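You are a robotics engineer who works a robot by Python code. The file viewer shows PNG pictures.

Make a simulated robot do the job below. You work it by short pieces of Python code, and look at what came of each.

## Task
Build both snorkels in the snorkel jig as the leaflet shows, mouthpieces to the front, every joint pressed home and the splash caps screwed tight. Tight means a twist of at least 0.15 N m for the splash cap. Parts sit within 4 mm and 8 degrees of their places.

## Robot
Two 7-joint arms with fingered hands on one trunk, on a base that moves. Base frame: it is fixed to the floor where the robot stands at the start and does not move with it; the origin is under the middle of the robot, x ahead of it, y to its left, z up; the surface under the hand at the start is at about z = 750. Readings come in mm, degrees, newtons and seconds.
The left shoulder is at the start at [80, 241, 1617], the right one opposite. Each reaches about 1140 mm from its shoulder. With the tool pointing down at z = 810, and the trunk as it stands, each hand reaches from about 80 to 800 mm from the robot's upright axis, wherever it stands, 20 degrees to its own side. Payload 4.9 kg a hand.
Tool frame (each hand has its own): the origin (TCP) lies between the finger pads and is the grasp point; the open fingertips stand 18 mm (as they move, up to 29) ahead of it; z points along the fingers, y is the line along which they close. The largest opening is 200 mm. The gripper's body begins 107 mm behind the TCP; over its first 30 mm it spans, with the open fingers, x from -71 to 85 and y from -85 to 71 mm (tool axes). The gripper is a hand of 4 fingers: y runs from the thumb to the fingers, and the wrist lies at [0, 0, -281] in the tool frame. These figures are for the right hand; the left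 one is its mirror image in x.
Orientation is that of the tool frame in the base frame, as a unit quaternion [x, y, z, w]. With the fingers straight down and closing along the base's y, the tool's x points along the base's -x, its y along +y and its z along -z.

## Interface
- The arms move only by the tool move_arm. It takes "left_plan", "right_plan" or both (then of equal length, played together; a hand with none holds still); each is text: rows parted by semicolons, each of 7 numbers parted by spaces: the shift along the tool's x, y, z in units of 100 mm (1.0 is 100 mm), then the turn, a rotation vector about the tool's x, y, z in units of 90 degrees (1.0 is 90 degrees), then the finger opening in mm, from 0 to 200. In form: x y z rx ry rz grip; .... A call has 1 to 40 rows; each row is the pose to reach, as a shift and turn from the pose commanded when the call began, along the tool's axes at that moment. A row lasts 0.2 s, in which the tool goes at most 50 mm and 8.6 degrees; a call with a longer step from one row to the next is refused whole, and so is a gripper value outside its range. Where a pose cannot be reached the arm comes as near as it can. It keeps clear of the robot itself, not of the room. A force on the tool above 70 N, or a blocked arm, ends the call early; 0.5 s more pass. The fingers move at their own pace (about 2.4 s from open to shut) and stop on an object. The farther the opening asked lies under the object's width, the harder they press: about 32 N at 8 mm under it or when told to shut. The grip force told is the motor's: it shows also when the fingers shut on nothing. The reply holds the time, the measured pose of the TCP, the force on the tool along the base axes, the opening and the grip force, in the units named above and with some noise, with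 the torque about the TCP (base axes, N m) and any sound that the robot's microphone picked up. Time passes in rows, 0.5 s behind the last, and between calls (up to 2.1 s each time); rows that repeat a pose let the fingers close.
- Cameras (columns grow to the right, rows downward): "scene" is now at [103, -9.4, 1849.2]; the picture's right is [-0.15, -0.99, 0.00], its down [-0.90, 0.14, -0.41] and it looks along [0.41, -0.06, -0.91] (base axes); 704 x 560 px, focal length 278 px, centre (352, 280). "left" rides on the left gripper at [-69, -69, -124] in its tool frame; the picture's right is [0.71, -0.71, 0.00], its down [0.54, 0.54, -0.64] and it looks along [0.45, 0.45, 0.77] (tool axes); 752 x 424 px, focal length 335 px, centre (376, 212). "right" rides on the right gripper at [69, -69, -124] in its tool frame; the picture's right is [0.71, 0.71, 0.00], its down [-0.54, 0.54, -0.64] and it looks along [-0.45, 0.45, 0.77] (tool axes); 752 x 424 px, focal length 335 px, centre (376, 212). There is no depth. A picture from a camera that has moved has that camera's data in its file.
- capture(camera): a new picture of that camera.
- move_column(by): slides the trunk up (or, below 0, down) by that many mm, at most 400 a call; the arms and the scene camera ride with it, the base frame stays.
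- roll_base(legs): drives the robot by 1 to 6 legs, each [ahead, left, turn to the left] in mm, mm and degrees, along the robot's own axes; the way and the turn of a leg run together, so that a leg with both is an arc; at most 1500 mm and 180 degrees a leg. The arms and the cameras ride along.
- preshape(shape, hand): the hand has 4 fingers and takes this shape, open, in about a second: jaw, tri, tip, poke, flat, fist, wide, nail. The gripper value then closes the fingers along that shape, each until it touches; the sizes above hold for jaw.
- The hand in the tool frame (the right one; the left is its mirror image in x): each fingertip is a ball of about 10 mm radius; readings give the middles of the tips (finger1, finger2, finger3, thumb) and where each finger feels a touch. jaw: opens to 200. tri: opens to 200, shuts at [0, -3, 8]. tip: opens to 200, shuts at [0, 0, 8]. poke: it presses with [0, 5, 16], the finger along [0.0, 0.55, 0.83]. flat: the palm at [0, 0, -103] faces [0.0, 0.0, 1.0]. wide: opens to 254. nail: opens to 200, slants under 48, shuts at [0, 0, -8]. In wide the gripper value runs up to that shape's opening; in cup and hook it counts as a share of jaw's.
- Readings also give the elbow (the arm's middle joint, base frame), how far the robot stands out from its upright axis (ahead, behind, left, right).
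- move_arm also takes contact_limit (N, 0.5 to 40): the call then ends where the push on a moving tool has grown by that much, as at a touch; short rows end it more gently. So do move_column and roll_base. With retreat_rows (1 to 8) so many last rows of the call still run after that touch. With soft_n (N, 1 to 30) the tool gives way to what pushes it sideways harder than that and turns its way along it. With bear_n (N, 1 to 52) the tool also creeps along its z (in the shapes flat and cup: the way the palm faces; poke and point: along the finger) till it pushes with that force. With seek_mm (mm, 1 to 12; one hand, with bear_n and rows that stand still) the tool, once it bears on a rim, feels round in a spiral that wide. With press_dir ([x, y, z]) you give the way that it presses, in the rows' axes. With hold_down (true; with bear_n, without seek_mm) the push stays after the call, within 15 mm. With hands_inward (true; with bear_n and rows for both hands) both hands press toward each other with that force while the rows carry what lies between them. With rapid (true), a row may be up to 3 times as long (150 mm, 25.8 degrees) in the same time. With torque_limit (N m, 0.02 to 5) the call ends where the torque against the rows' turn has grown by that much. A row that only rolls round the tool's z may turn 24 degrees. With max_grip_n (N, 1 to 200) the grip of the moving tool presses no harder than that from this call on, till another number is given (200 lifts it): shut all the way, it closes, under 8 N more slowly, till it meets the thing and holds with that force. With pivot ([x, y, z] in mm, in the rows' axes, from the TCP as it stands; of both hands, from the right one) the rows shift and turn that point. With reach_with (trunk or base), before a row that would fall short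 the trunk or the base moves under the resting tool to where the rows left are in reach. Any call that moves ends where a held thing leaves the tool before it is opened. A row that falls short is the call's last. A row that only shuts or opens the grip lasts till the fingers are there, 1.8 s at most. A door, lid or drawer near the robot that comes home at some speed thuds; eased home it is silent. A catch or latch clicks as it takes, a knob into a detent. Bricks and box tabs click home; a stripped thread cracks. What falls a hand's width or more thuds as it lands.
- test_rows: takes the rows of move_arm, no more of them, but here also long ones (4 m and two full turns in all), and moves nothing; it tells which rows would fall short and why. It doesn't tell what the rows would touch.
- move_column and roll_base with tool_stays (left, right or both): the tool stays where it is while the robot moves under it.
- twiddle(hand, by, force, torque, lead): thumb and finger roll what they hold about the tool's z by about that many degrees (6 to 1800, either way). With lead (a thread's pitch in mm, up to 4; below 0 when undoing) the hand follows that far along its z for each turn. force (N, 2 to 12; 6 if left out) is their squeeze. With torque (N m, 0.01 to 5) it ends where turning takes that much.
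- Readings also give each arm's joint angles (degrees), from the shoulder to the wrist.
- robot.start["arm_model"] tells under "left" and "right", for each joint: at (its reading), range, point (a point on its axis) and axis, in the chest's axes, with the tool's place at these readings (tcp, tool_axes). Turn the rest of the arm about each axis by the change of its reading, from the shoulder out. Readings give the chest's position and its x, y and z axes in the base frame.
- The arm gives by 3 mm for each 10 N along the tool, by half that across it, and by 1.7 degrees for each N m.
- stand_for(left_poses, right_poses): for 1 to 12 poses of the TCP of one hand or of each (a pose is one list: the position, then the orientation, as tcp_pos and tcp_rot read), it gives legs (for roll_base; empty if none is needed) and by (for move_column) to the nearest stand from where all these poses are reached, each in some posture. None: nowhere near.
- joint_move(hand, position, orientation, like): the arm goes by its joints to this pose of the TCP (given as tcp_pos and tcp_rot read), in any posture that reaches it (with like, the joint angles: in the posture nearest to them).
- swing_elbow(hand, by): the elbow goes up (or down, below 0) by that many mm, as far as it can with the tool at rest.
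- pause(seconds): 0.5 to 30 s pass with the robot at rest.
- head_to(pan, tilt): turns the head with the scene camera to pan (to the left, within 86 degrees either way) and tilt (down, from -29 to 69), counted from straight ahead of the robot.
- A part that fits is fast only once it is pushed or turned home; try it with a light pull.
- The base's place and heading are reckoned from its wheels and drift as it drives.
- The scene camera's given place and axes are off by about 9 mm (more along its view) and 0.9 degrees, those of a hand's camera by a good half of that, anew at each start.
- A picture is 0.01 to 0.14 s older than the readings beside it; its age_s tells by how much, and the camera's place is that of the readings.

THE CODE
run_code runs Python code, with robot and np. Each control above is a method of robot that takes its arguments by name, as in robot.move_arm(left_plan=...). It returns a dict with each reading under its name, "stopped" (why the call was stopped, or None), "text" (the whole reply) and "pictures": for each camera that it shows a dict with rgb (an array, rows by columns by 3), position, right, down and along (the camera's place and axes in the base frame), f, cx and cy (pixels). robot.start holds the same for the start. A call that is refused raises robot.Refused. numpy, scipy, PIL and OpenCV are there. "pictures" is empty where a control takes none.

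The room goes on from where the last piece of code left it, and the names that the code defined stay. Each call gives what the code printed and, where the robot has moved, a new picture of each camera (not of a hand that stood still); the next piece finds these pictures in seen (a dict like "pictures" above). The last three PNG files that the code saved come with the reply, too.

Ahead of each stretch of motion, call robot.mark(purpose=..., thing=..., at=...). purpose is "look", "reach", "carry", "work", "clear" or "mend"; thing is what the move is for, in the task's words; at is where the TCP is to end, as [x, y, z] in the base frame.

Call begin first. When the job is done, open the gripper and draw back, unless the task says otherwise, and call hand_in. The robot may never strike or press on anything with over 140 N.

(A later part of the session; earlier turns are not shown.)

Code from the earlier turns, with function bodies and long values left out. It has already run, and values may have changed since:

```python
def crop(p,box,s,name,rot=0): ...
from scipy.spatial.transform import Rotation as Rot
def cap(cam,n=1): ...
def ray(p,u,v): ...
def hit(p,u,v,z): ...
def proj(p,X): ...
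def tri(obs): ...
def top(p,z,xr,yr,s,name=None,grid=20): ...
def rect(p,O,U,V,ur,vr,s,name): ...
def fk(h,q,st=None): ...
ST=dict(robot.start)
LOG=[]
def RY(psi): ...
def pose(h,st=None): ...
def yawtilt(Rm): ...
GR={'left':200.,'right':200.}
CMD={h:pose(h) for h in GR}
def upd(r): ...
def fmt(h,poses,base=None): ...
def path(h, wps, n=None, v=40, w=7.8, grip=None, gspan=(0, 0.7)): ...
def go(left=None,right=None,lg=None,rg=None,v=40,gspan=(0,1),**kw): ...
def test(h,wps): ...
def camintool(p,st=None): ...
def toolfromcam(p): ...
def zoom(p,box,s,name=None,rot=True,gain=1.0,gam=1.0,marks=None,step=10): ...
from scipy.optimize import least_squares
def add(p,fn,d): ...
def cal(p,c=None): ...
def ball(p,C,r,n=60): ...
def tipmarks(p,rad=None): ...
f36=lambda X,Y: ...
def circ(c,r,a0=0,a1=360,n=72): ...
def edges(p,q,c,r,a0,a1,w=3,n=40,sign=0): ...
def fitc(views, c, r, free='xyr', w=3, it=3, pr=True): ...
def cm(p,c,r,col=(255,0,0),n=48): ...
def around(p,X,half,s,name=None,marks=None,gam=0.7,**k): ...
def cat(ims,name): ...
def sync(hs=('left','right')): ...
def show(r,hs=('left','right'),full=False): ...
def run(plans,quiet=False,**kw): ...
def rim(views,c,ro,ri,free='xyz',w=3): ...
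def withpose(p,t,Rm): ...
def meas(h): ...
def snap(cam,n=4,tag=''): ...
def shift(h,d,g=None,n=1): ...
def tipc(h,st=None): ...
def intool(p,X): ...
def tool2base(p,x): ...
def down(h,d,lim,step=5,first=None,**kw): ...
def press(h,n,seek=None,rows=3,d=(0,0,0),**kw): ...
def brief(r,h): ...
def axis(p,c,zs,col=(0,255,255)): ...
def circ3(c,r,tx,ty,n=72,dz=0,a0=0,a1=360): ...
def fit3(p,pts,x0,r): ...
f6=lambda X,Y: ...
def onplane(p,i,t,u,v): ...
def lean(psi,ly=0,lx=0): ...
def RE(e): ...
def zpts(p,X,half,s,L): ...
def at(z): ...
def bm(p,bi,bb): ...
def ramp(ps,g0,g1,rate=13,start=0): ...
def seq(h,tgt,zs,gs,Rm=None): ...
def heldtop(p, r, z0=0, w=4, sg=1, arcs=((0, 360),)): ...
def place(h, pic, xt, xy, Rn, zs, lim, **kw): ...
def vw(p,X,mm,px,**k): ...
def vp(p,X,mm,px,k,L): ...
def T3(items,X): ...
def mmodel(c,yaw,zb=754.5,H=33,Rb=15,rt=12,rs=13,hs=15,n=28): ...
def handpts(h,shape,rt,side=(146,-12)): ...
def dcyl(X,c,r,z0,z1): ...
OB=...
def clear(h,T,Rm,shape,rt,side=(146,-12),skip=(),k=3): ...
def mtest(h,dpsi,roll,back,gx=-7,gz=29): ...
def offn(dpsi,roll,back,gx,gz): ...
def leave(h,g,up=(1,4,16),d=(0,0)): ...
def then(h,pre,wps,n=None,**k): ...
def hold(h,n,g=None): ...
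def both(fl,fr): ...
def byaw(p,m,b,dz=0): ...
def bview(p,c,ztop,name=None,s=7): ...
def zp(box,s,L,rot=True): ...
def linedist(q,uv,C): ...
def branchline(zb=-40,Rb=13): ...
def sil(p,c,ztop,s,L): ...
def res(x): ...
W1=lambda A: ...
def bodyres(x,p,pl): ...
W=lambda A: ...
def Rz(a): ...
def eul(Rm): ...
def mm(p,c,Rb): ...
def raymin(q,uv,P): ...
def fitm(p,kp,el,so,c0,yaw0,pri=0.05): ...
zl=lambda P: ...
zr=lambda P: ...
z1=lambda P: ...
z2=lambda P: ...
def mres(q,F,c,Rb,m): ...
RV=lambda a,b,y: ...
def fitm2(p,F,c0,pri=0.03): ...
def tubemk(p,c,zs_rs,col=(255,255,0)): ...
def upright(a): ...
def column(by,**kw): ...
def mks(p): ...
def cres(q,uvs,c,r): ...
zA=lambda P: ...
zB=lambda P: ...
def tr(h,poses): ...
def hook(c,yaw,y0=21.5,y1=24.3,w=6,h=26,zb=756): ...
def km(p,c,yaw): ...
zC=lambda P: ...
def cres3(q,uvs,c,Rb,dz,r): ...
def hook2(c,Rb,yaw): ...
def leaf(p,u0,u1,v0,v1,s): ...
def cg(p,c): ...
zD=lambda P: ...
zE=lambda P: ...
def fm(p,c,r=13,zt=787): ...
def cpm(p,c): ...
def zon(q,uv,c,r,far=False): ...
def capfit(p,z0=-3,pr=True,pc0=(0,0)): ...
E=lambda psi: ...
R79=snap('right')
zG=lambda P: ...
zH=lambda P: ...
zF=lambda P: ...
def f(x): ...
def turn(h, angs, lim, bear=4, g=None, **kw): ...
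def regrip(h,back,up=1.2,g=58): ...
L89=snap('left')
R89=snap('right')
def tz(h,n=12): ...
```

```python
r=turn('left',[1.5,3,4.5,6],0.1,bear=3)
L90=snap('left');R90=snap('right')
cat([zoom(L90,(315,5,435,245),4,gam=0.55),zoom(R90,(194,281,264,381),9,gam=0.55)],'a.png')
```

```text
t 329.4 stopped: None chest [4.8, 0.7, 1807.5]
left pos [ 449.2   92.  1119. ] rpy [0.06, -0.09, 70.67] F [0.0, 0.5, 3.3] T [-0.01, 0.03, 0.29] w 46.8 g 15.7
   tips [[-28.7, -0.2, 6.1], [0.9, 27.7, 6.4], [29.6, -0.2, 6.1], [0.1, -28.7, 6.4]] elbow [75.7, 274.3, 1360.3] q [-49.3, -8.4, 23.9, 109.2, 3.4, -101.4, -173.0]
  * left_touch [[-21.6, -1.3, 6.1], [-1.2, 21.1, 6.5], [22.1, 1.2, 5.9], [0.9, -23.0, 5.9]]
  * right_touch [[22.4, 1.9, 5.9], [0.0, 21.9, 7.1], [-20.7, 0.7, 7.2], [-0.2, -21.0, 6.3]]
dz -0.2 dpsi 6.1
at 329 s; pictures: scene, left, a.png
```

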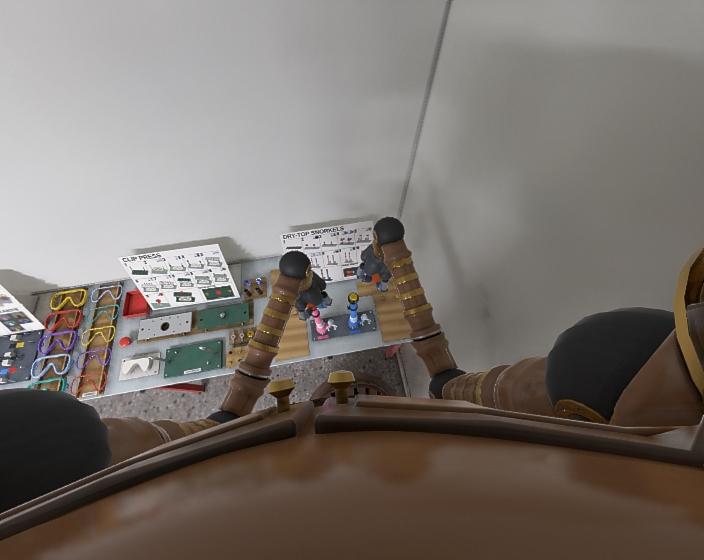

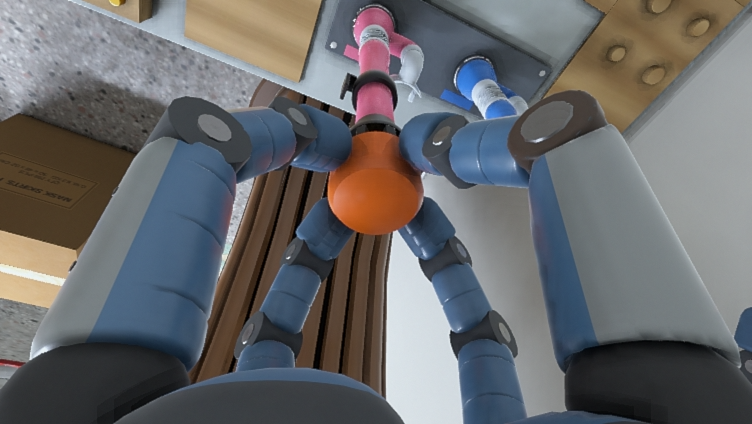

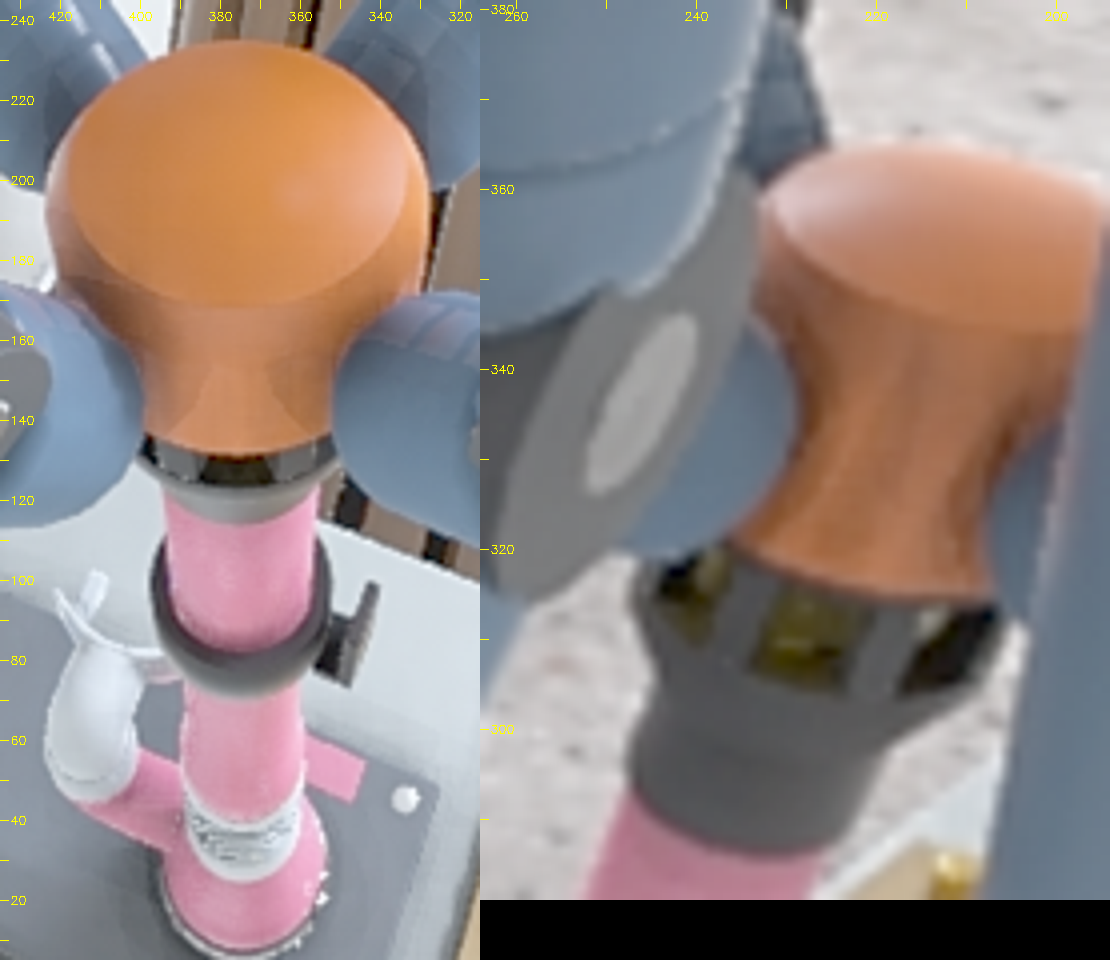

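```python
OB['capL']=[(np.array([448.3,92.3]),22.3,1101,1128)]
p0,R0=CMD['left'];p0=p0+[0,0,1];psi0=yawtilt(R0)[2]
pre=[(p0,R0,60),(p0,R0,60),(p0+[0,0,10],R0,62),(p0+[0,0,32],R0,66)]
HL=np.array([455,220,1190.])
wl=[(p0+[0,22,52],psi0+15),(HL,135)]
er=yawtilt(CMD['right'][1]);E=lambda psi:(er[0],er[1],psi)
x_,xtR,axR=capfit(R79,-6,pc0=(0.3,0))
Rh=RE(E(95));hovR=np.array([455.2,-57.5,1126.])-Rh@xtR
n=then('left',pre,wl,'?',v=30)
pl=then('left',pre,wl,n,v=30);pl=[(p,R_,g if i<5 else 110) for i,(p,R_,g) in enumerate(pl)]
k=6;pr=hold('right',k)+path('right',[(hovR+[10,-18,5],E(95)),(hovR,E(95))],n-k)
for a,b in zip(pl,pr): print(a[0].round(0),yawtilt(a[1])[2].round(),clear('left',a[0],a[1],'jaw',a[2]/2+10,k=1),b[0].round(0),clear('right',b[0],b[1],'jaw',29,k=1))
tx=robot.test_rows(left_plan=fmt('left',pl),right_plan=fmt('right',pr))['text'];print(tx[:100])
if tx.startswith('every'):
    robot.mark(purpose='carry',thing='splash cap',at=hovR.tolist())
    r=run({'left':pl,'right':pr})
    L91=snap('left');R91=snap('right')
    zoom(R91,(315,75,435,245),7,'a.png',gam=0.55)
    around(L91,[455,-57.5,1115],45,11,'b.png',gam=0.55);print(proj(cal(L91),np.array([455,-57.5,1115])))
```

```text
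top [ 504.34 -150.01 1154.5     0.48   -1.51] tool [-0.05  0.62 -6.79] axis in tool [-1.36  0.23] rms 0.26 simple [ 503.9 -149.5 1153.6   19. ] [ 504.4 -149.5 1128.3   22. ]
[ 449.   92. 1120.] 71.0 [(6.0, 'capL')] [ 505. -150. 1146.] [(51.4, 'floatR')]
[ 449.   92. 1120.] 71.0 [(6.0, 'capL')] [ 505. -150. 1146.] [(51.4, 'floatR')]
[ 449.   92. 1130.] 71.0 [(7.0, 'capL')] [ 505. -150. 1146.] [(51.4, 'floatR')]
[ 449.   92. 1152.] 71.0 [(14.7, 'capL')] [ 505. -150. 1146.] [(51.4, 'floatR')]
[ 449.   98. 1159.] 75.0 [(16.5, 'capL')] [ 505. -150. 1146.] [(51.4, 'floatR')]
[ 449.  108. 1169.] 82.0 [(31.6, 'capL')] [ 505. -150. 1146.] [(51.4, 'floatR')]
[ 449.  121. 1174.] 90.0 [(30.2, 'capL')] [ 501. -142. 1147.] [(45.7, 'floatR')]
[ 450.  134. 1179.] 97.0 [(32.0, 'capL')] [ 494. -128. 1148.] [(35.0, 'floatR')]
[ 450.  149. 1182.] 105.0 [(35.7, 'capL')] [ 486. -114. 1149.] [(23.4, 'floatR')]
[ 451.  164. 1186.] 112.0 [(39.3, 'capL')] [ 479. -100. 1149.] [(14.2, 'floatR')]
[ 452.  181. 1188.] 119.0 [(47.1, 'capL')] [ 471.  -86. 1150.] [(11.4, 'floatR')]
[ 453.  199. 1189.] 127.0 [(60.9, 'capL')] [ 463.  -72. 1149.] [(11.3, 'floatR')]
[ 454.  213. 1190.] 132.0 [(73.9, 'capL')] [ 458.  -62. 1146.] [(11.1, 'floatR')]
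[ 455.  220. 1190.] 135.0 [(76.3, 'capL')] [ 455.  -57. 1145.] [(11.0, 'floatR')]
every row is in reach
left fingertips at the last pose, as now bent (base frame): [[435.0, 242.0, 11
left err [ 0.4  2.4 -2.5]
right err [ 1.8 -0.6  2.4]
t 333.4 stopped: None chest [4.0, 0.6, 1807.1]
left pos [ 455.4  222.4 1187.5] rpy [0.13, 0.33, 134.56] F [-1.0, 0.4, 0.1] T [0.02, 0.03, 0.02] w 109.1 g 0.0
   tips [[-63.9, 0.0, 8.1], [0.1, 64.7, 8.3], [65.0, 0.2, 7.9], [-0.2, -65.8, 7.4]] elbow [55.2, 295.4, 1363.1] q [-43.0, -11.2, 34.9, 120.1, 7.1, -110.4, -124.3]
right pos [ 457.   -57.9 1146.9] rpy [-1.35, -1.7, 94.86] F [0.4, -0.3, 0.4] T [-0.02, 0.03, 0.0] w 42.6 g 16.1
   tips [[28.5, 0.2, 6.3], [-0.5, 28.0, 7.2], [-28.3, 0.9, 6.9], [0.3, -27.9, 7.0]] elbow [79.9, -244.0, 1356.8] q [-28.7, -5.6, 3.2, 111.0, 1.3, -103.5, -158.9]
  * right_touch [[22.2, 1.5, 5.3], [1.0, 20.5, 7.1], [-20.9, 0.4, 6.6], [-0.4, -21.9, 6.3]]
[375.88285593 346.90299636]
at 333 s; pictures: scene, right, left, a.png, b.png
```

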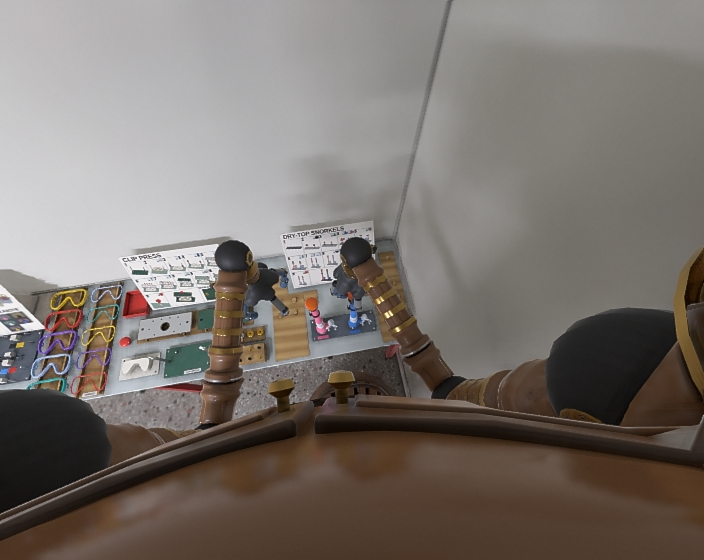

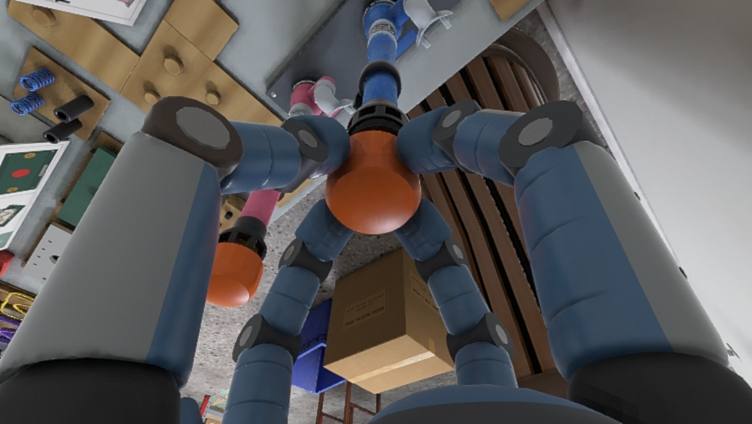

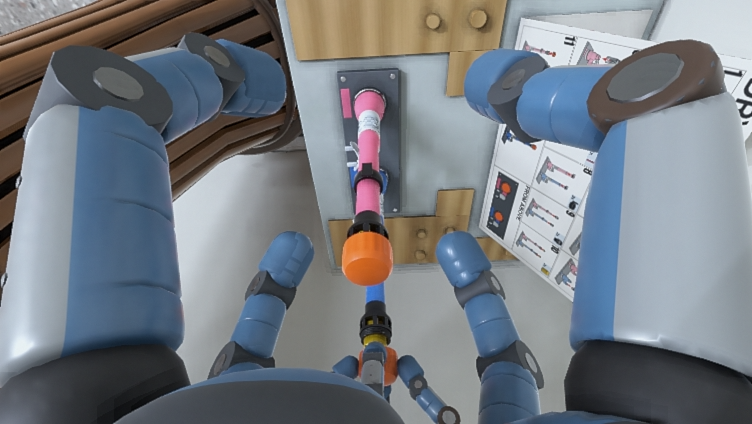

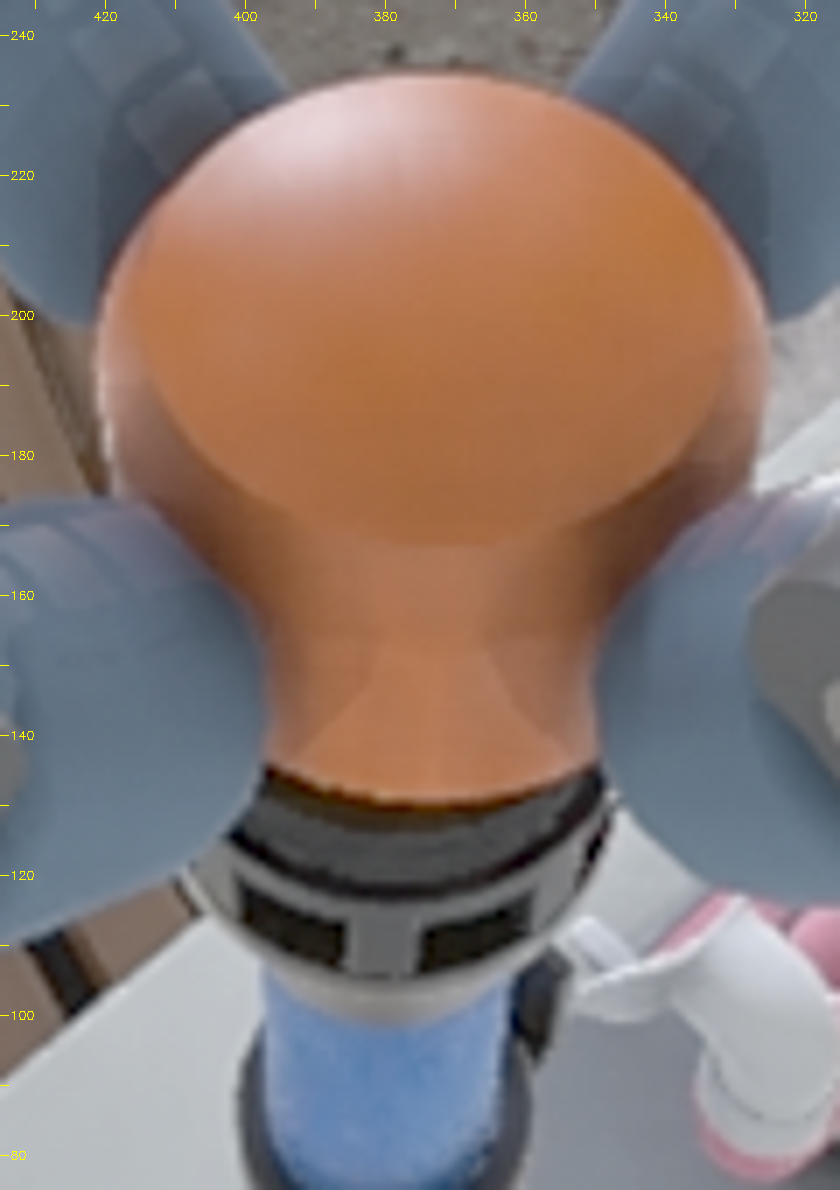

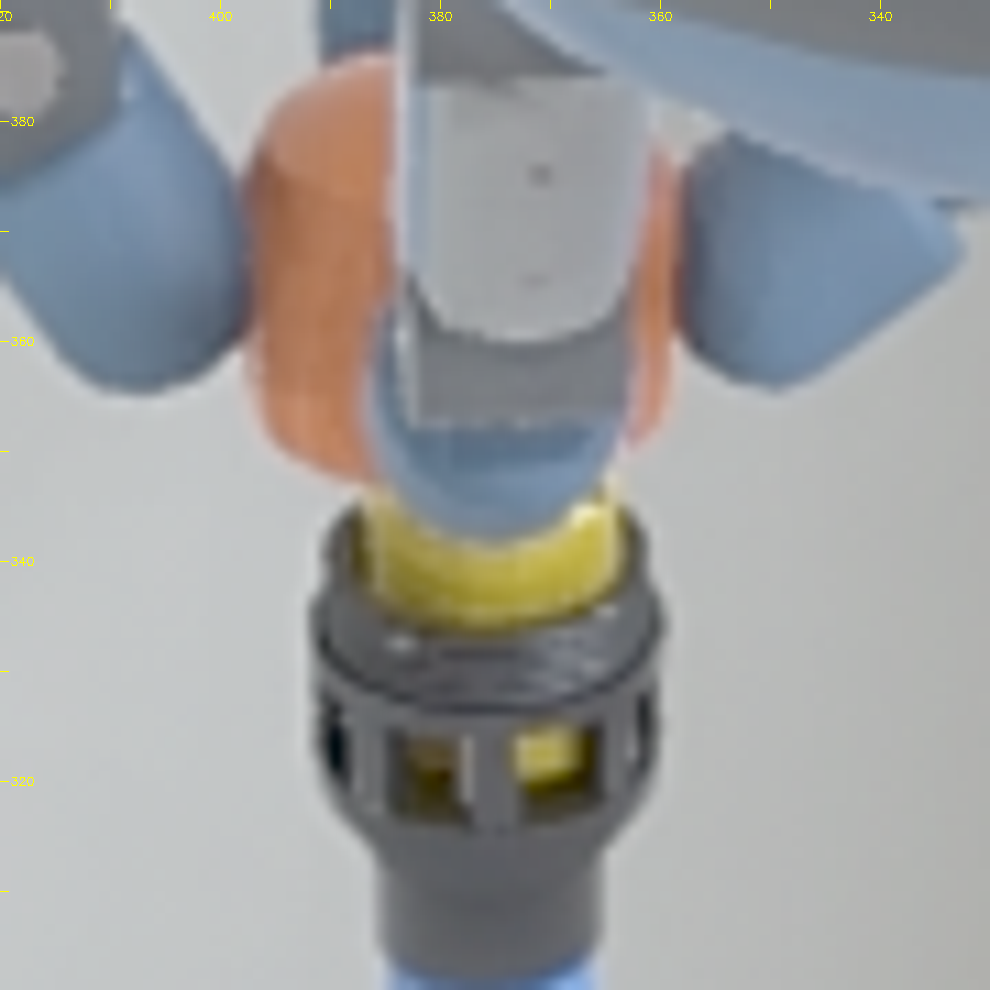

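```python
zH=lambda P:np.array([420,391])-np.array(P)/11
qa,qb=cal(R91),cal(L91)
x_,xtR,axR=capfit(R91,-6,pc0=(0.3,0))
cbA=zG([(266,764),(320,788),(380,801),(435,806),(490,801),(550,785),(600,762)]);shA=zG([(228,835),(270,868),(330,892),(400,902),(480,892),(550,858),(605,805)]);soA=zG([(300,995),(340,1016),(385,1025),(435,1017),(475,995)])
ctA=edges(R91,qa,x_[:3],19,0,360,1.5,sign=0)
cbB=zH([(265,445),(300,468),(360,484),(640,445),(660,420)]);ctB=zH([(300,90),(345,62),(385,52)]);nkB=zH([(320,650),(370,690),(430,706),(490,711),(560,703),(620,680),(655,640)]);inB=zH([(385,600),(440,625),(490,630),(550,622),(605,595)]);soB=zH([(385,960),(430,983),(490,990),(550,982),(595,958)])
sideB=zH([(245,280),(681,280)])
def f(x):
    ca,cb,d=x[:3],x[3:6],x[6:9];zs=x[9];Z=lambda z:np.array([0,0,z])
    mid=proj(qb,cb+d+Z(14))[0]-sideB[:,0].mean()
    return np.r_[cres(qa,cbA,ca+d,22),0.5*np.array(cres(qa,ctA,ca+d+Z(25.3),19)),cres(qa,shA,ca+Z(zs),19.3),cres(qa,soA,ca+Z(-48),13.7),
      cres(qb,cbB,cb+d,22),cres(qb,ctB,cb+d+Z(25.3),19),cres(qb,inB,cb,14.5),cres(qb,nkB,cb+Z(zs),18.5),cres(qb,soB,cb+Z(-48),13.7),2*mid,(ca[2]-1110)*0.3,(cb[2]-1110)*0.3,(zs+8.3)*1]
s=least_squares(f,[455,-57.5,1110,455,-57.5,1110,2,0,18,-8.3],jac='3-point',loss='soft_l1',f_scale=0.5);print(s.x.round(2),np.sqrt(np.mean(s.fun**2)));XC=s.x
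print((0.4*np.sqrt(np.diag(np.linalg.inv(s.jac.T@s.jac)))).round(2))
```

```text
top [ 457.19  -58.77 1154.45   -0.23   -0.88] tool [ 0.62 -0.29 -7.56] axis in tool [-2.   -0.49] rms 0.29 simple [ 456.7  -58.3 1153.6   19. ] [ 457.1  -58.6 1128.3   22. ]
[ 454.9   -58.09 1112.05  454.89  -55.79 1109.06    2.54   -0.88   17.29
   -8.95] 0.48415497209244907
[0.21 0.2  0.6  0.24 1.9  1.21 0.19 0.2  0.46 0.38]
at 333 s; pictures: none, as the robot has not moved
```

```python
t,Rm=toolfromcam(R91);cb0=XC[:3]+XC[6:9];xt=intool(R91,cb0);print(xt)
Rn=Rm;zt=XC[2]
robot.mark(purpose='carry',thing='splash cap',at=(np.r_[XC[:2],zt-3]-Rn@xt).tolist())
r=place('right',R91,xt,XC[:2]+[0.2,0],Rn,zt+np.array([13,9,5,2,-0.5,-3,-5.5,-8,-10.5]),4)
L92=snap('left');R92=snap('right');print(tool2base(R92,xt)-XC[:3])
cat([zoom(R92,(315,75,435,245),5,gam=0.55),zoom(L92,(330,291,420,391),8.5,gam=0.55)],'a.png')
```

```text
[ 1.59  0.07 17.53]
t 335.6 stopped: stopped in row 8 (right hand): the force on the tool changed by as much as was asked; the commanded pose now lies on the row's line, as far along as the tool got chest [4.2, 0.5, 1807.0]
right pos [ 454.   -56.3 1128. ] rpy [-1.18, -1.61, 94.91] F [-0.8, -0.8, -0.5] T [-0.04, 0.06, 0.02] w 43.4 g 15.9
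   tips [[28.5, 0.2, 6.3], [-0.5, 28.0, 7.2], [-28.3, 0.9, 6.9], [0.1, -27.6, 6.1]] elbow [76.8, -245.9, 1358.9] q [-28.8, -6.1, 2.9, 108.8, 1.3, -100.9, -158.7]
  * right_touch [[20.6, 1.1, 6.1], [0.1, 21.4, 7.1], [-21.0, 1.4, 7.3], [-0.1, -21.1, 5.5]]
  * stopped in row 8 (right hand) the force on the tool changed by as much as was asked; the commanded pose now lies on the row's line, as far along as the tool got
["stopped in row 8 (right hand): the force on the tool changed by as much as was asked; the commanded pose now lies on the row's line, as far along as the tool got"]
[-0.56356021  0.7444504  -1.61903678]
at 336 s; pictures: scene, right, a.png
```

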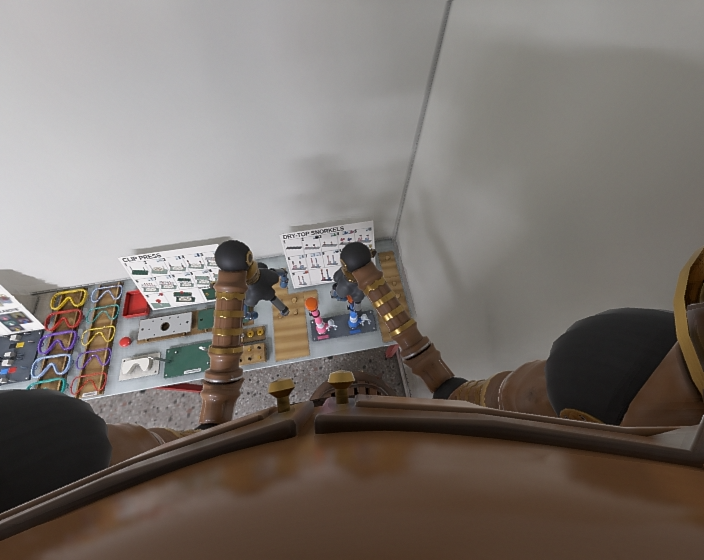

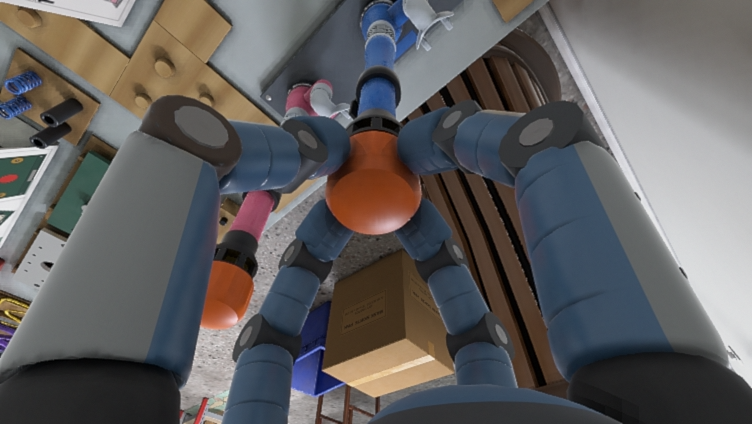

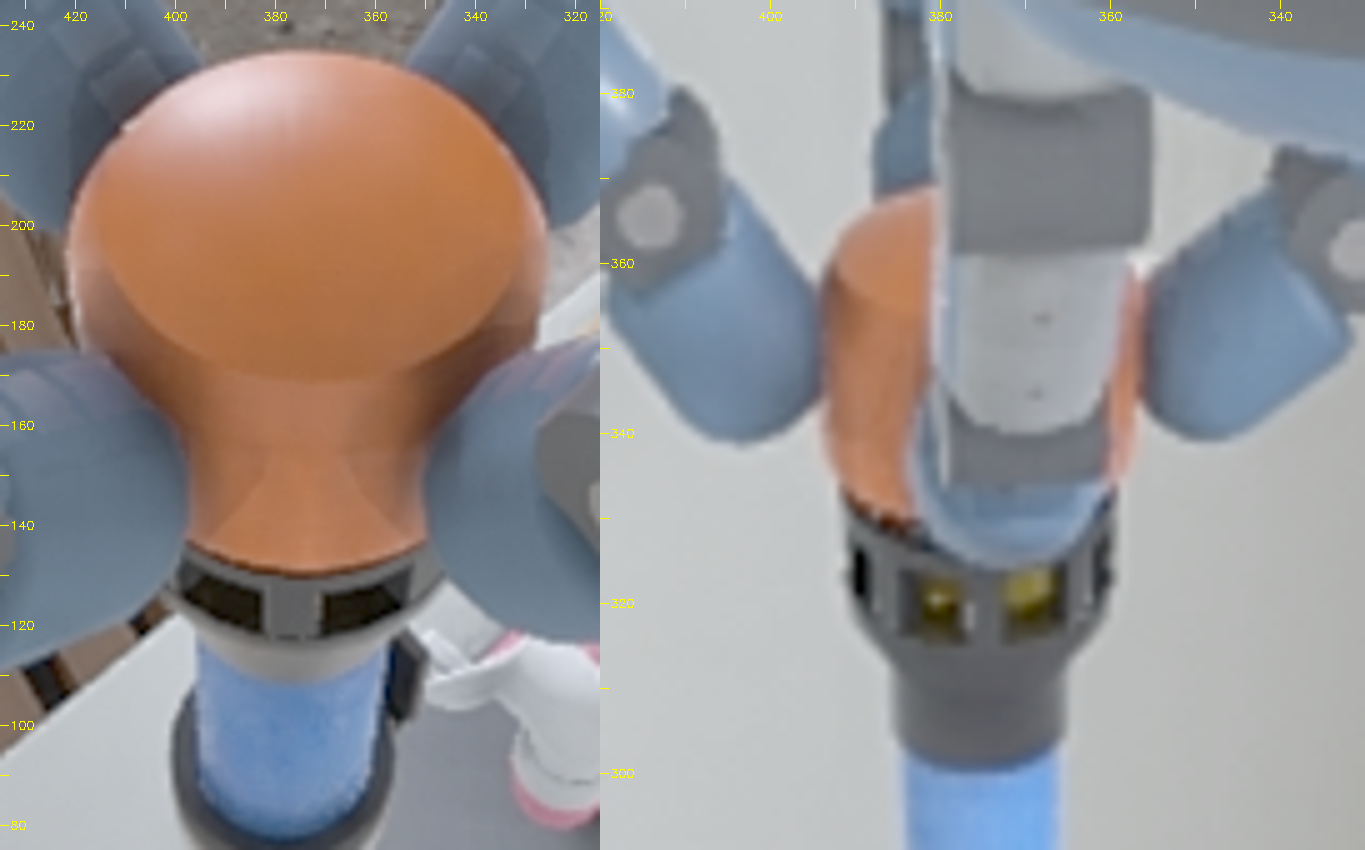

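```python
t,Rm=meas('right');k=Rm.T@np.array([0,0,-1.]);print(k)
angs=np.r_[4,12+8.2*np.arange(38)];print(angs[-1])
plan='; '.join('0 0 0 %.4f %.4f %.4f 0'%tuple(a*k/90) for a in angs)
tx=robot.test_rows(right_plan=plan)['text'];print(tx[:200])
if tx.startswith('every'):
    robot.mark(purpose='work',thing='splash cap',at=(t-[0,0,6]).tolist())
    r=upd(robot.move_arm(right_plan=plan,bear_n=4,torque_limit=0.17,pivot=[0.4,0.1,6]));CMD['right']=meas('right');show(r,('right',));print(r['stands out'])
    L93=snap('left');R93=snap('right')
    cat([zoom(R93,(315,75,435,245),5,gam=0.55),zoom(L93,(330,291,420,391),8.5,gam=0.55)],'a.png')
```

```text
[0.02802605 0.02056761 0.99939557]
315.4
every row is in reach
right fingertips at the last pose, as now bent (base frame): [[475.0, -76.0, 1121.0], [436.0, -78.0, 1120.0], [432.0, -39.0, 1121.0], [472.0, -36.0, 1122.0]]
t 343.9 stopped: None chest [3.6, 0.5, 1807.1]
right pos [ 454.   -57.5 1124.9] rpy [-1.51, -1.55, 139.3] F [0.8, -0.1, 1.4] T [-0.06, -0.01, 0.02] w 43.4 g 15.6
   tips [[28.5, 0.2, 6.3], [-0.5, 28.0, 7.2], [-28.3, 0.9, 6.9], [0.1, -27.6, 6.1]] elbow [76.2, -232.2, 1358.6] q [-10.6, -5.6, -13.1, 107.9, 0.8, -101.6, 154.5]
  * right_touch [[21.9, 1.3, 6.1], [0.0, 21.0, 6.9], [-21.1, 0.4, 7.3], [0.0, -21.0, 6.3]]
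[583.0, 300.0, 360.0, 331.0]
at 344 s; pictures: scene, right, a.png
```

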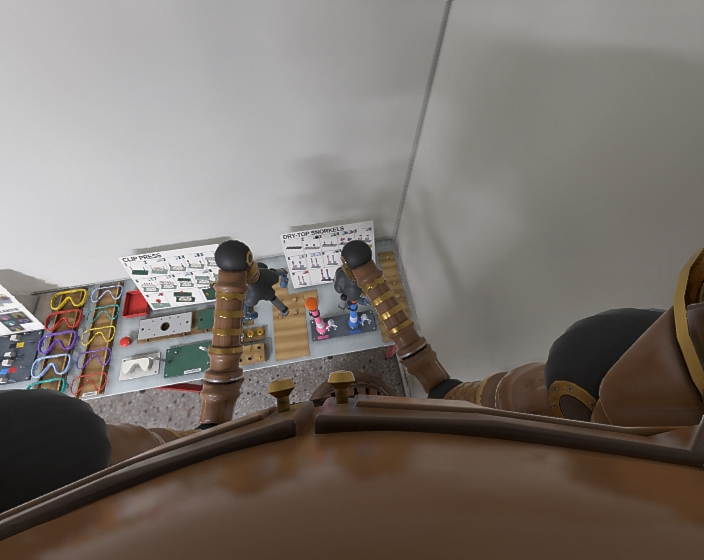

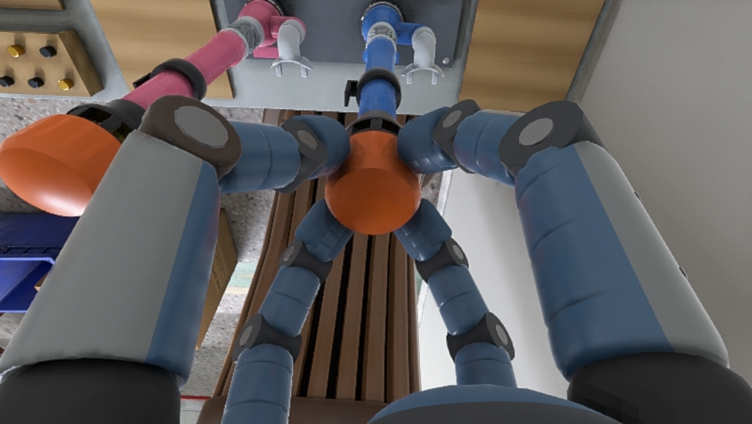

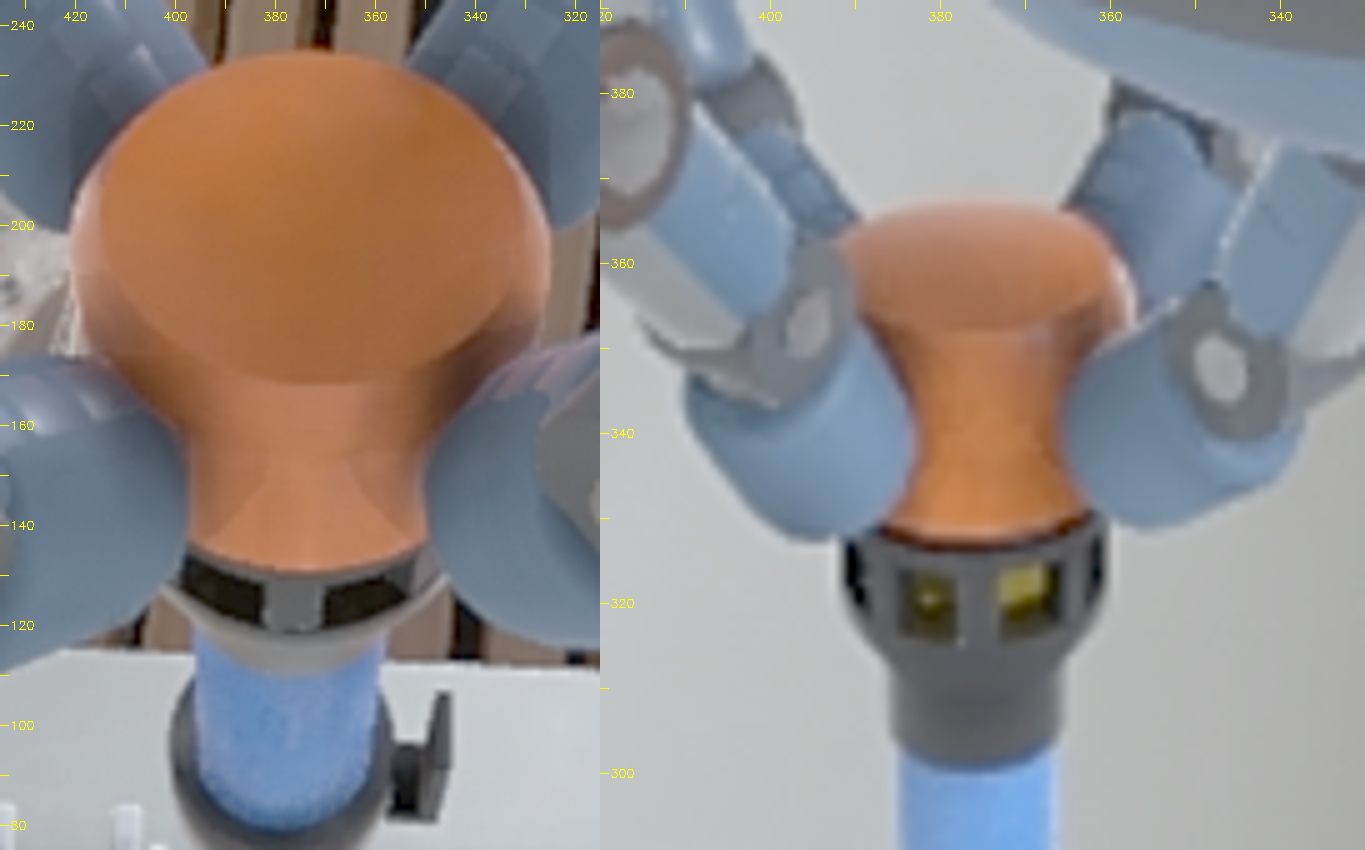

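```python
t,Rm=CMD['right'];psi=yawtilt(Rm)[2];Rt=Rm.T@RY(psi);back=310
def rv(a):
    w=Rot.from_matrix(Rt@Rz(a)).as_rotvec(degrees=True)
    if a<-90 and w[2]>0: n=np.linalg.norm(w);w=w*(n-360)/n
    return w/90
angs=np.linspace(0,-back,16)[1:];d=Rm.T@np.array([0,0,2.8])/100
rows=[(np.zeros(3),58),(rv(0),58)]+[(rv(a),58) for a in angs]+[(rv(-back),g) for g in(52,42,28,0)]
plan='; '.join('%.4f %.4f %.4f '%tuple(d)+'%.5f %.5f %.5f'%tuple(w)+' %.0f'%g for w,g in rows)
try:
    r=upd(robot.move_arm(right_plan=plan,max_grip_n=16));GR['right']=0;CMD['right']=meas('right');show(r,('right',))
    r=turn('right',np.r_[5,np.arange(15,301,15),310],0.17,bear=3)
    L94=snap('left');R94=snap('right')
    cat([zoom(R94,(315,75,435,245),5,gam=0.55),zoom(L94,(330,291,420,391),8.5,gam=0.55)],'a.png')
except robot.Refused as e: print(e)
```

```text
t 349.6 stopped: None chest [4.2, 0.6, 1807.0]
right pos [ 453.8  -56.8 1127.3] rpy [0.3, 0.38, 89.23] F [-0.1, -0.5, 0.9] T [0.0, 0.04, -0.03] w 44.3 g 16.0
   tips [[29.6, 0.3, 6.7], [-0.2, 28.0, 6.2], [-28.4, 1.0, 6.7], [0.2, -28.9, 7.1]] elbow [80.1, -239.2, 1358.8] q [-25.5, -4.8, -0.9, 107.5, -0.3, -102.9, -152.9]
  * left_mean force [0.03, 0.06, 0.12]
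  * right_mean force [0.12, -0.18, 0.56]
  * right_touch [[22.4, -1.2, 6.9], [0.8, 21.0, 6.0], [-20.3, 1.6, 7.2], [-1.6, -22.0, 7.0]]
t 354.7 stopped: None chest [3.7, 0.7, 1807.1]
right pos [ 454.2  -56.7 1124.6] rpy [0.18, -0.07, 139.35] F [-0.3, -0.6, 1.2] T [-0.03, -0.01, 0.05] w 44.1 g 15.8
   tips [[29.6, 0.3, 6.7], [-0.2, 28.0, 6.2], [-28.4, 1.0, 6.7], [0.2, -28.9, 7.1]] elbow [76.1, -228.9, 1357.9] q [-8.5, -5.2, -16.4, 107.3, -1.6, -102.4, 155.2]
  * right_touch [[21.6, -0.9, 6.5], [0.5, 20.8, 5.9], [-21.0, 1.1, 6.6], [-1.3, -22.3, 6.5]]
dz -2.6 dpsi 309.9
at 355 s; pictures: scene, a.png
```

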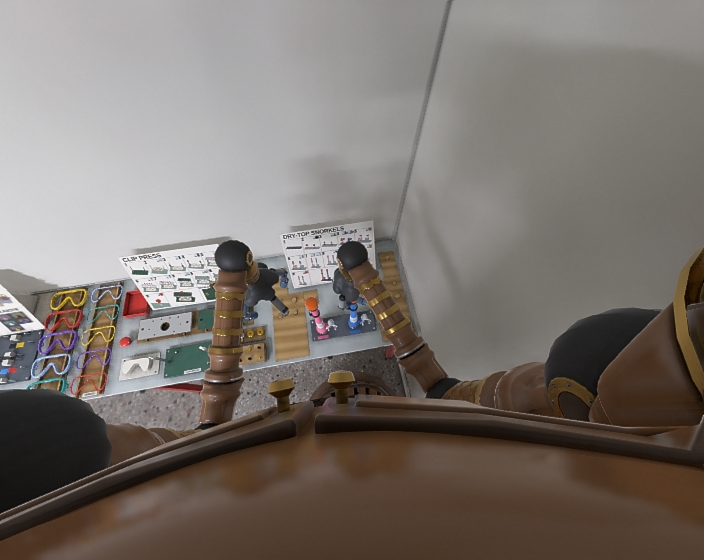

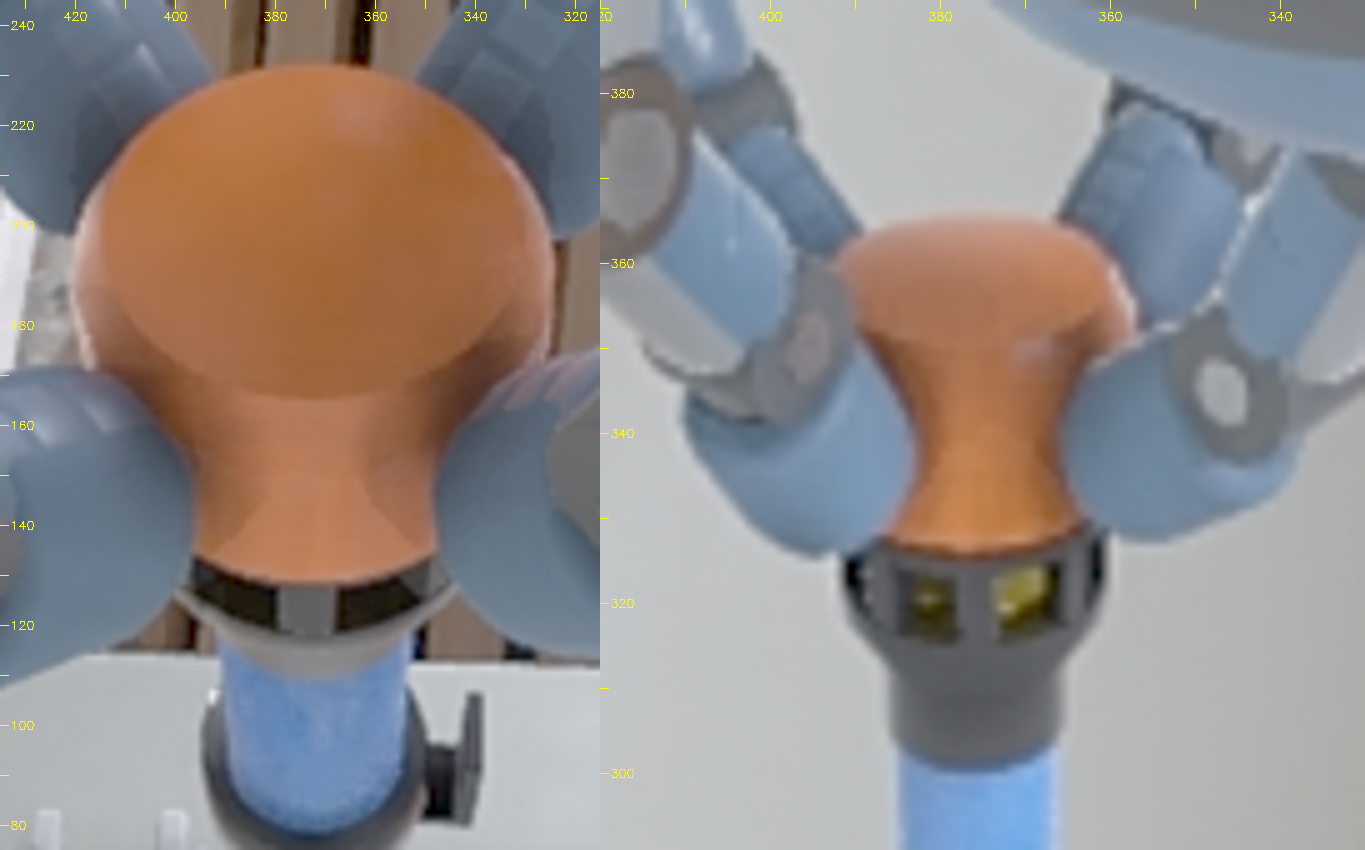

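```python
r=regrip('right',310,up=1.2)
r=turn('right',np.r_[5,np.arange(15,196,15),np.arange(203,311,5.9)],0.17,bear=3)
L95=snap('left');R95=snap('right')
cat([zoom(R95,(315,75,435,245),5,gam=0.55),zoom(L95,(330,291,420,391),8.5,gam=0.55)],'a.png')
```

```text
t 360.9 stopped: None chest [4.4, 0.6, 1807.0]
right pos [ 454.6  -57.6 1123.4] rpy [0.04, 0.16, 89.27] F [0.6, -0.6, 0.0] T [0.03, 0.03, -0.05] w 44.2 g 15.2
   tips [[27.6, -0.3, 6.5], [-0.2, 28.0, 6.2], [-28.3, 0.5, 5.9], [0.2, -28.9, 7.1]] elbow [80.9, -240.4, 1359.4] q [-23.4, -5.1, -2.7, 107.3, -0.4, -102.2, -153.3]
  * left_mean force [0.03, 0.0, -0.03]
  * right_mean force [-0.01, -0.06, 0.22]
  * right_touch [[21.9, -1.2, 7.6], [1.2, 22.1, 5.7], [-22.1, 1.5, 7.2], [-0.7, -21.8, 6.8]]
t 368.1 stopped: None chest [3.8, 0.6, 1807.1]
right pos [ 453.5  -57.9 1121.7] rpy [0.18, 0.08, 140.28] F [0.0, -1.0, 1.9] T [-0.02, -0.06, 0.02] w 44.2 g 16.2
   tips [[30.1, 0.6, 6.2], [-0.2, 28.0, 6.2], [-27.5, -0.2, 6.2], [-0.4, -28.2, 7.4]] elbow [75.1, -230.3, 1360.1] q [-6.6, -5.4, -18.1, 107.0, -1.9, -101.8, 154.0]
  * right_touch [[22.7, -1.3, 7.3], [0.9, 22.2, 5.7], [-22.2, 0.5, 6.6], [-1.0, -22.4, 6.9]]
dz -1.7 dpsi 309.0
at 368 s; pictures: scene, right, a.png
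```

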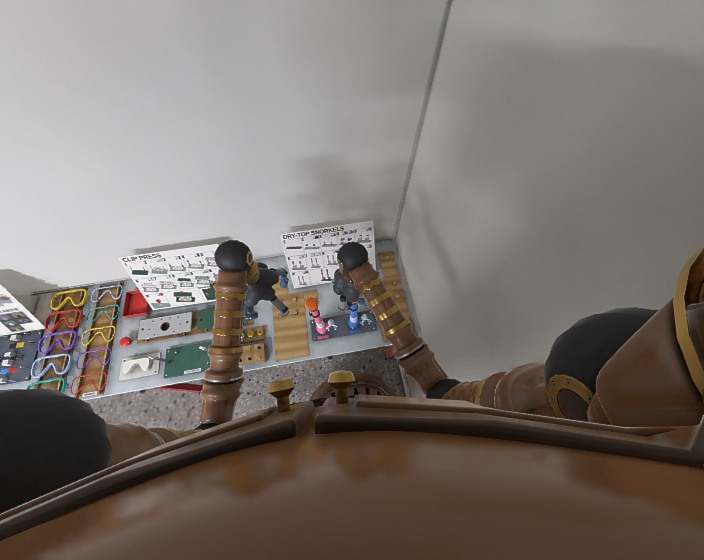

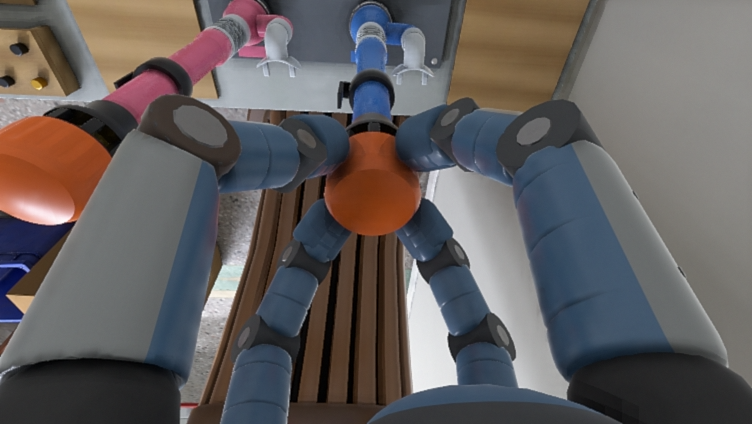

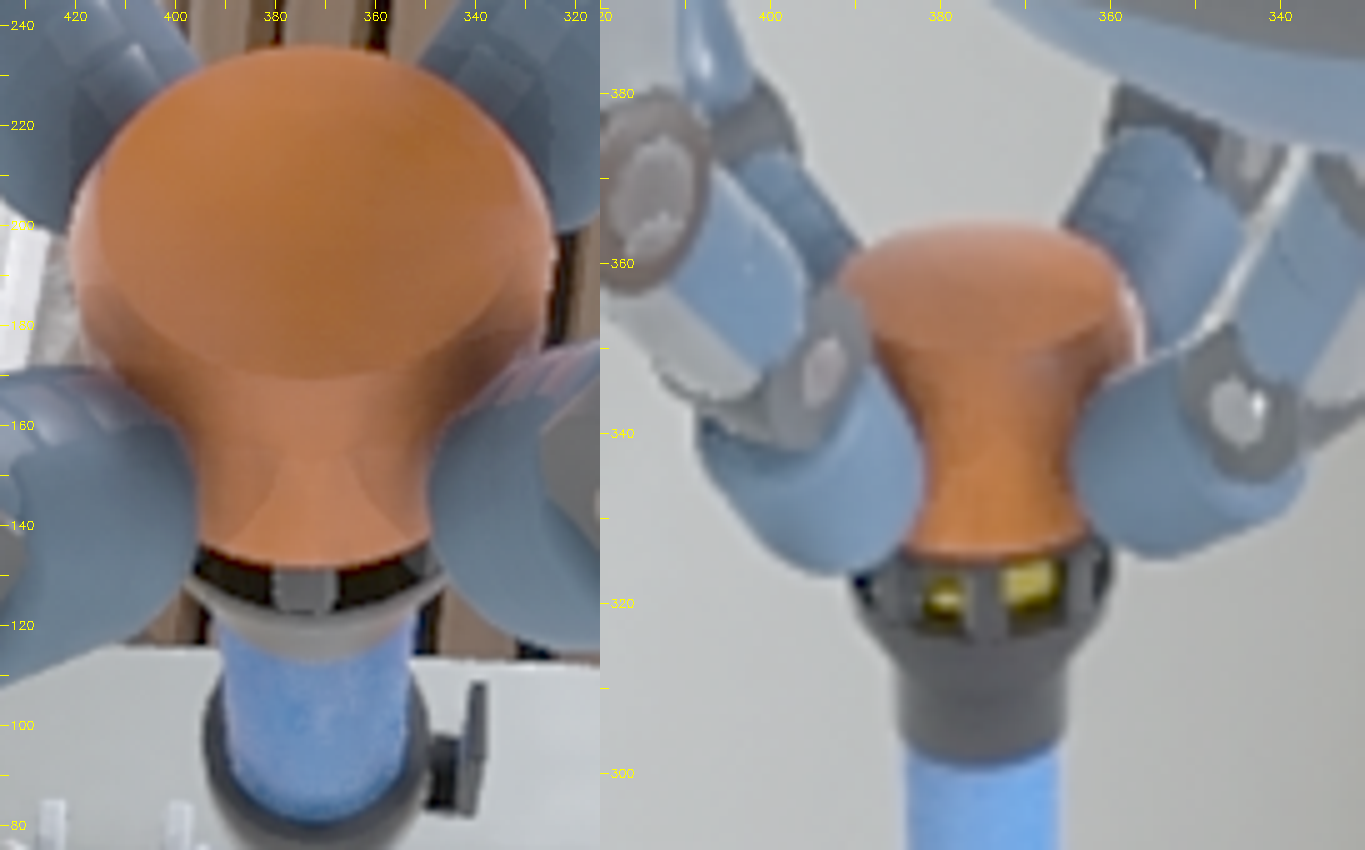

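```python
r=regrip('right',280,up=1.8)
r=turn('right',np.r_[np.arange(1,13)*6.0,72+np.arange(1,29)*3.3],0.18,bear=3);brief(r,'right')
L96=snap('left');R96=snap('right')
cat([zoom(R96,(315,5,435,245),4,gam=0.55),zoom(L96,(330,291,420,391),8.5,gam=0.55)],'a.png')
```

```text
t 373.4 stopped: None chest [4.3, 0.6, 1807.0]
right pos [ 453.9  -57.9 1122.7] rpy [-0.07, 0.38, 60.11] F [0.0, 0.0, -0.3] T [-0.01, 0.0, -0.03] w 42.7 g 15.7
   tips [[30.1, 0.6, 6.2], [0.8, 26.2, 6.9], [-27.8, 0.0, 7.4], [0.2, -29.3, 6.6]] elbow [80.6, -235.8, 1358.6] q [-20.8, -5.1, -5.1, 107.0, -0.7, -102.1, -124.5]
  * left_mean force [0.1, -0.07, -0.11]
  * right_mean force [-0.01, -0.09, 0.24]
  * right_touch [[22.1, -1.3, 7.4], [1.5, 21.6, 7.0], [-20.9, 1.4, 7.3], [-1.1, -21.6, 7.2]]
t 382.3 stopped: stopped in row 40 (right hand): the torque grew by the amount asked; the commanded pose is now the measured one chest [4.1, 0.6, 1807.0]
right pos [ 454.9  -58.7 1121. ] rpy [-0.11, -0.2, -99.9] F [0.5, -0.3, 0.1] T [0.09, 0.03, 0.17] w 42.9 g 16.1
   tips [[29.3, -1.4, 7.0], [1.2, 27.0, 6.8], [-27.8, 0.0, 7.4], [0.2, -29.3, 6.6]] elbow [77.0, -231.1, 1357.4] q [-12.3, -5.2, -12.7, 106.9, -1.3, -101.9, 34.6]
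  * right_touch [[22.3, -1.0, 7.5], [1.6, 19.5, 6.8], [-21.3, 0.9, 7.6], [0.6, -22.2, 7.1]]
  * stopped in row 40 (right hand) the torque grew by the amount asked; the commanded pose is now the measured one
dz -1.7 dpsi 160.0
['stopped in row 40 (right hand): the torque grew by the amount asked; the commanded pose is now the measured one']
at 382 s; pictures: scene, right, a.png
```

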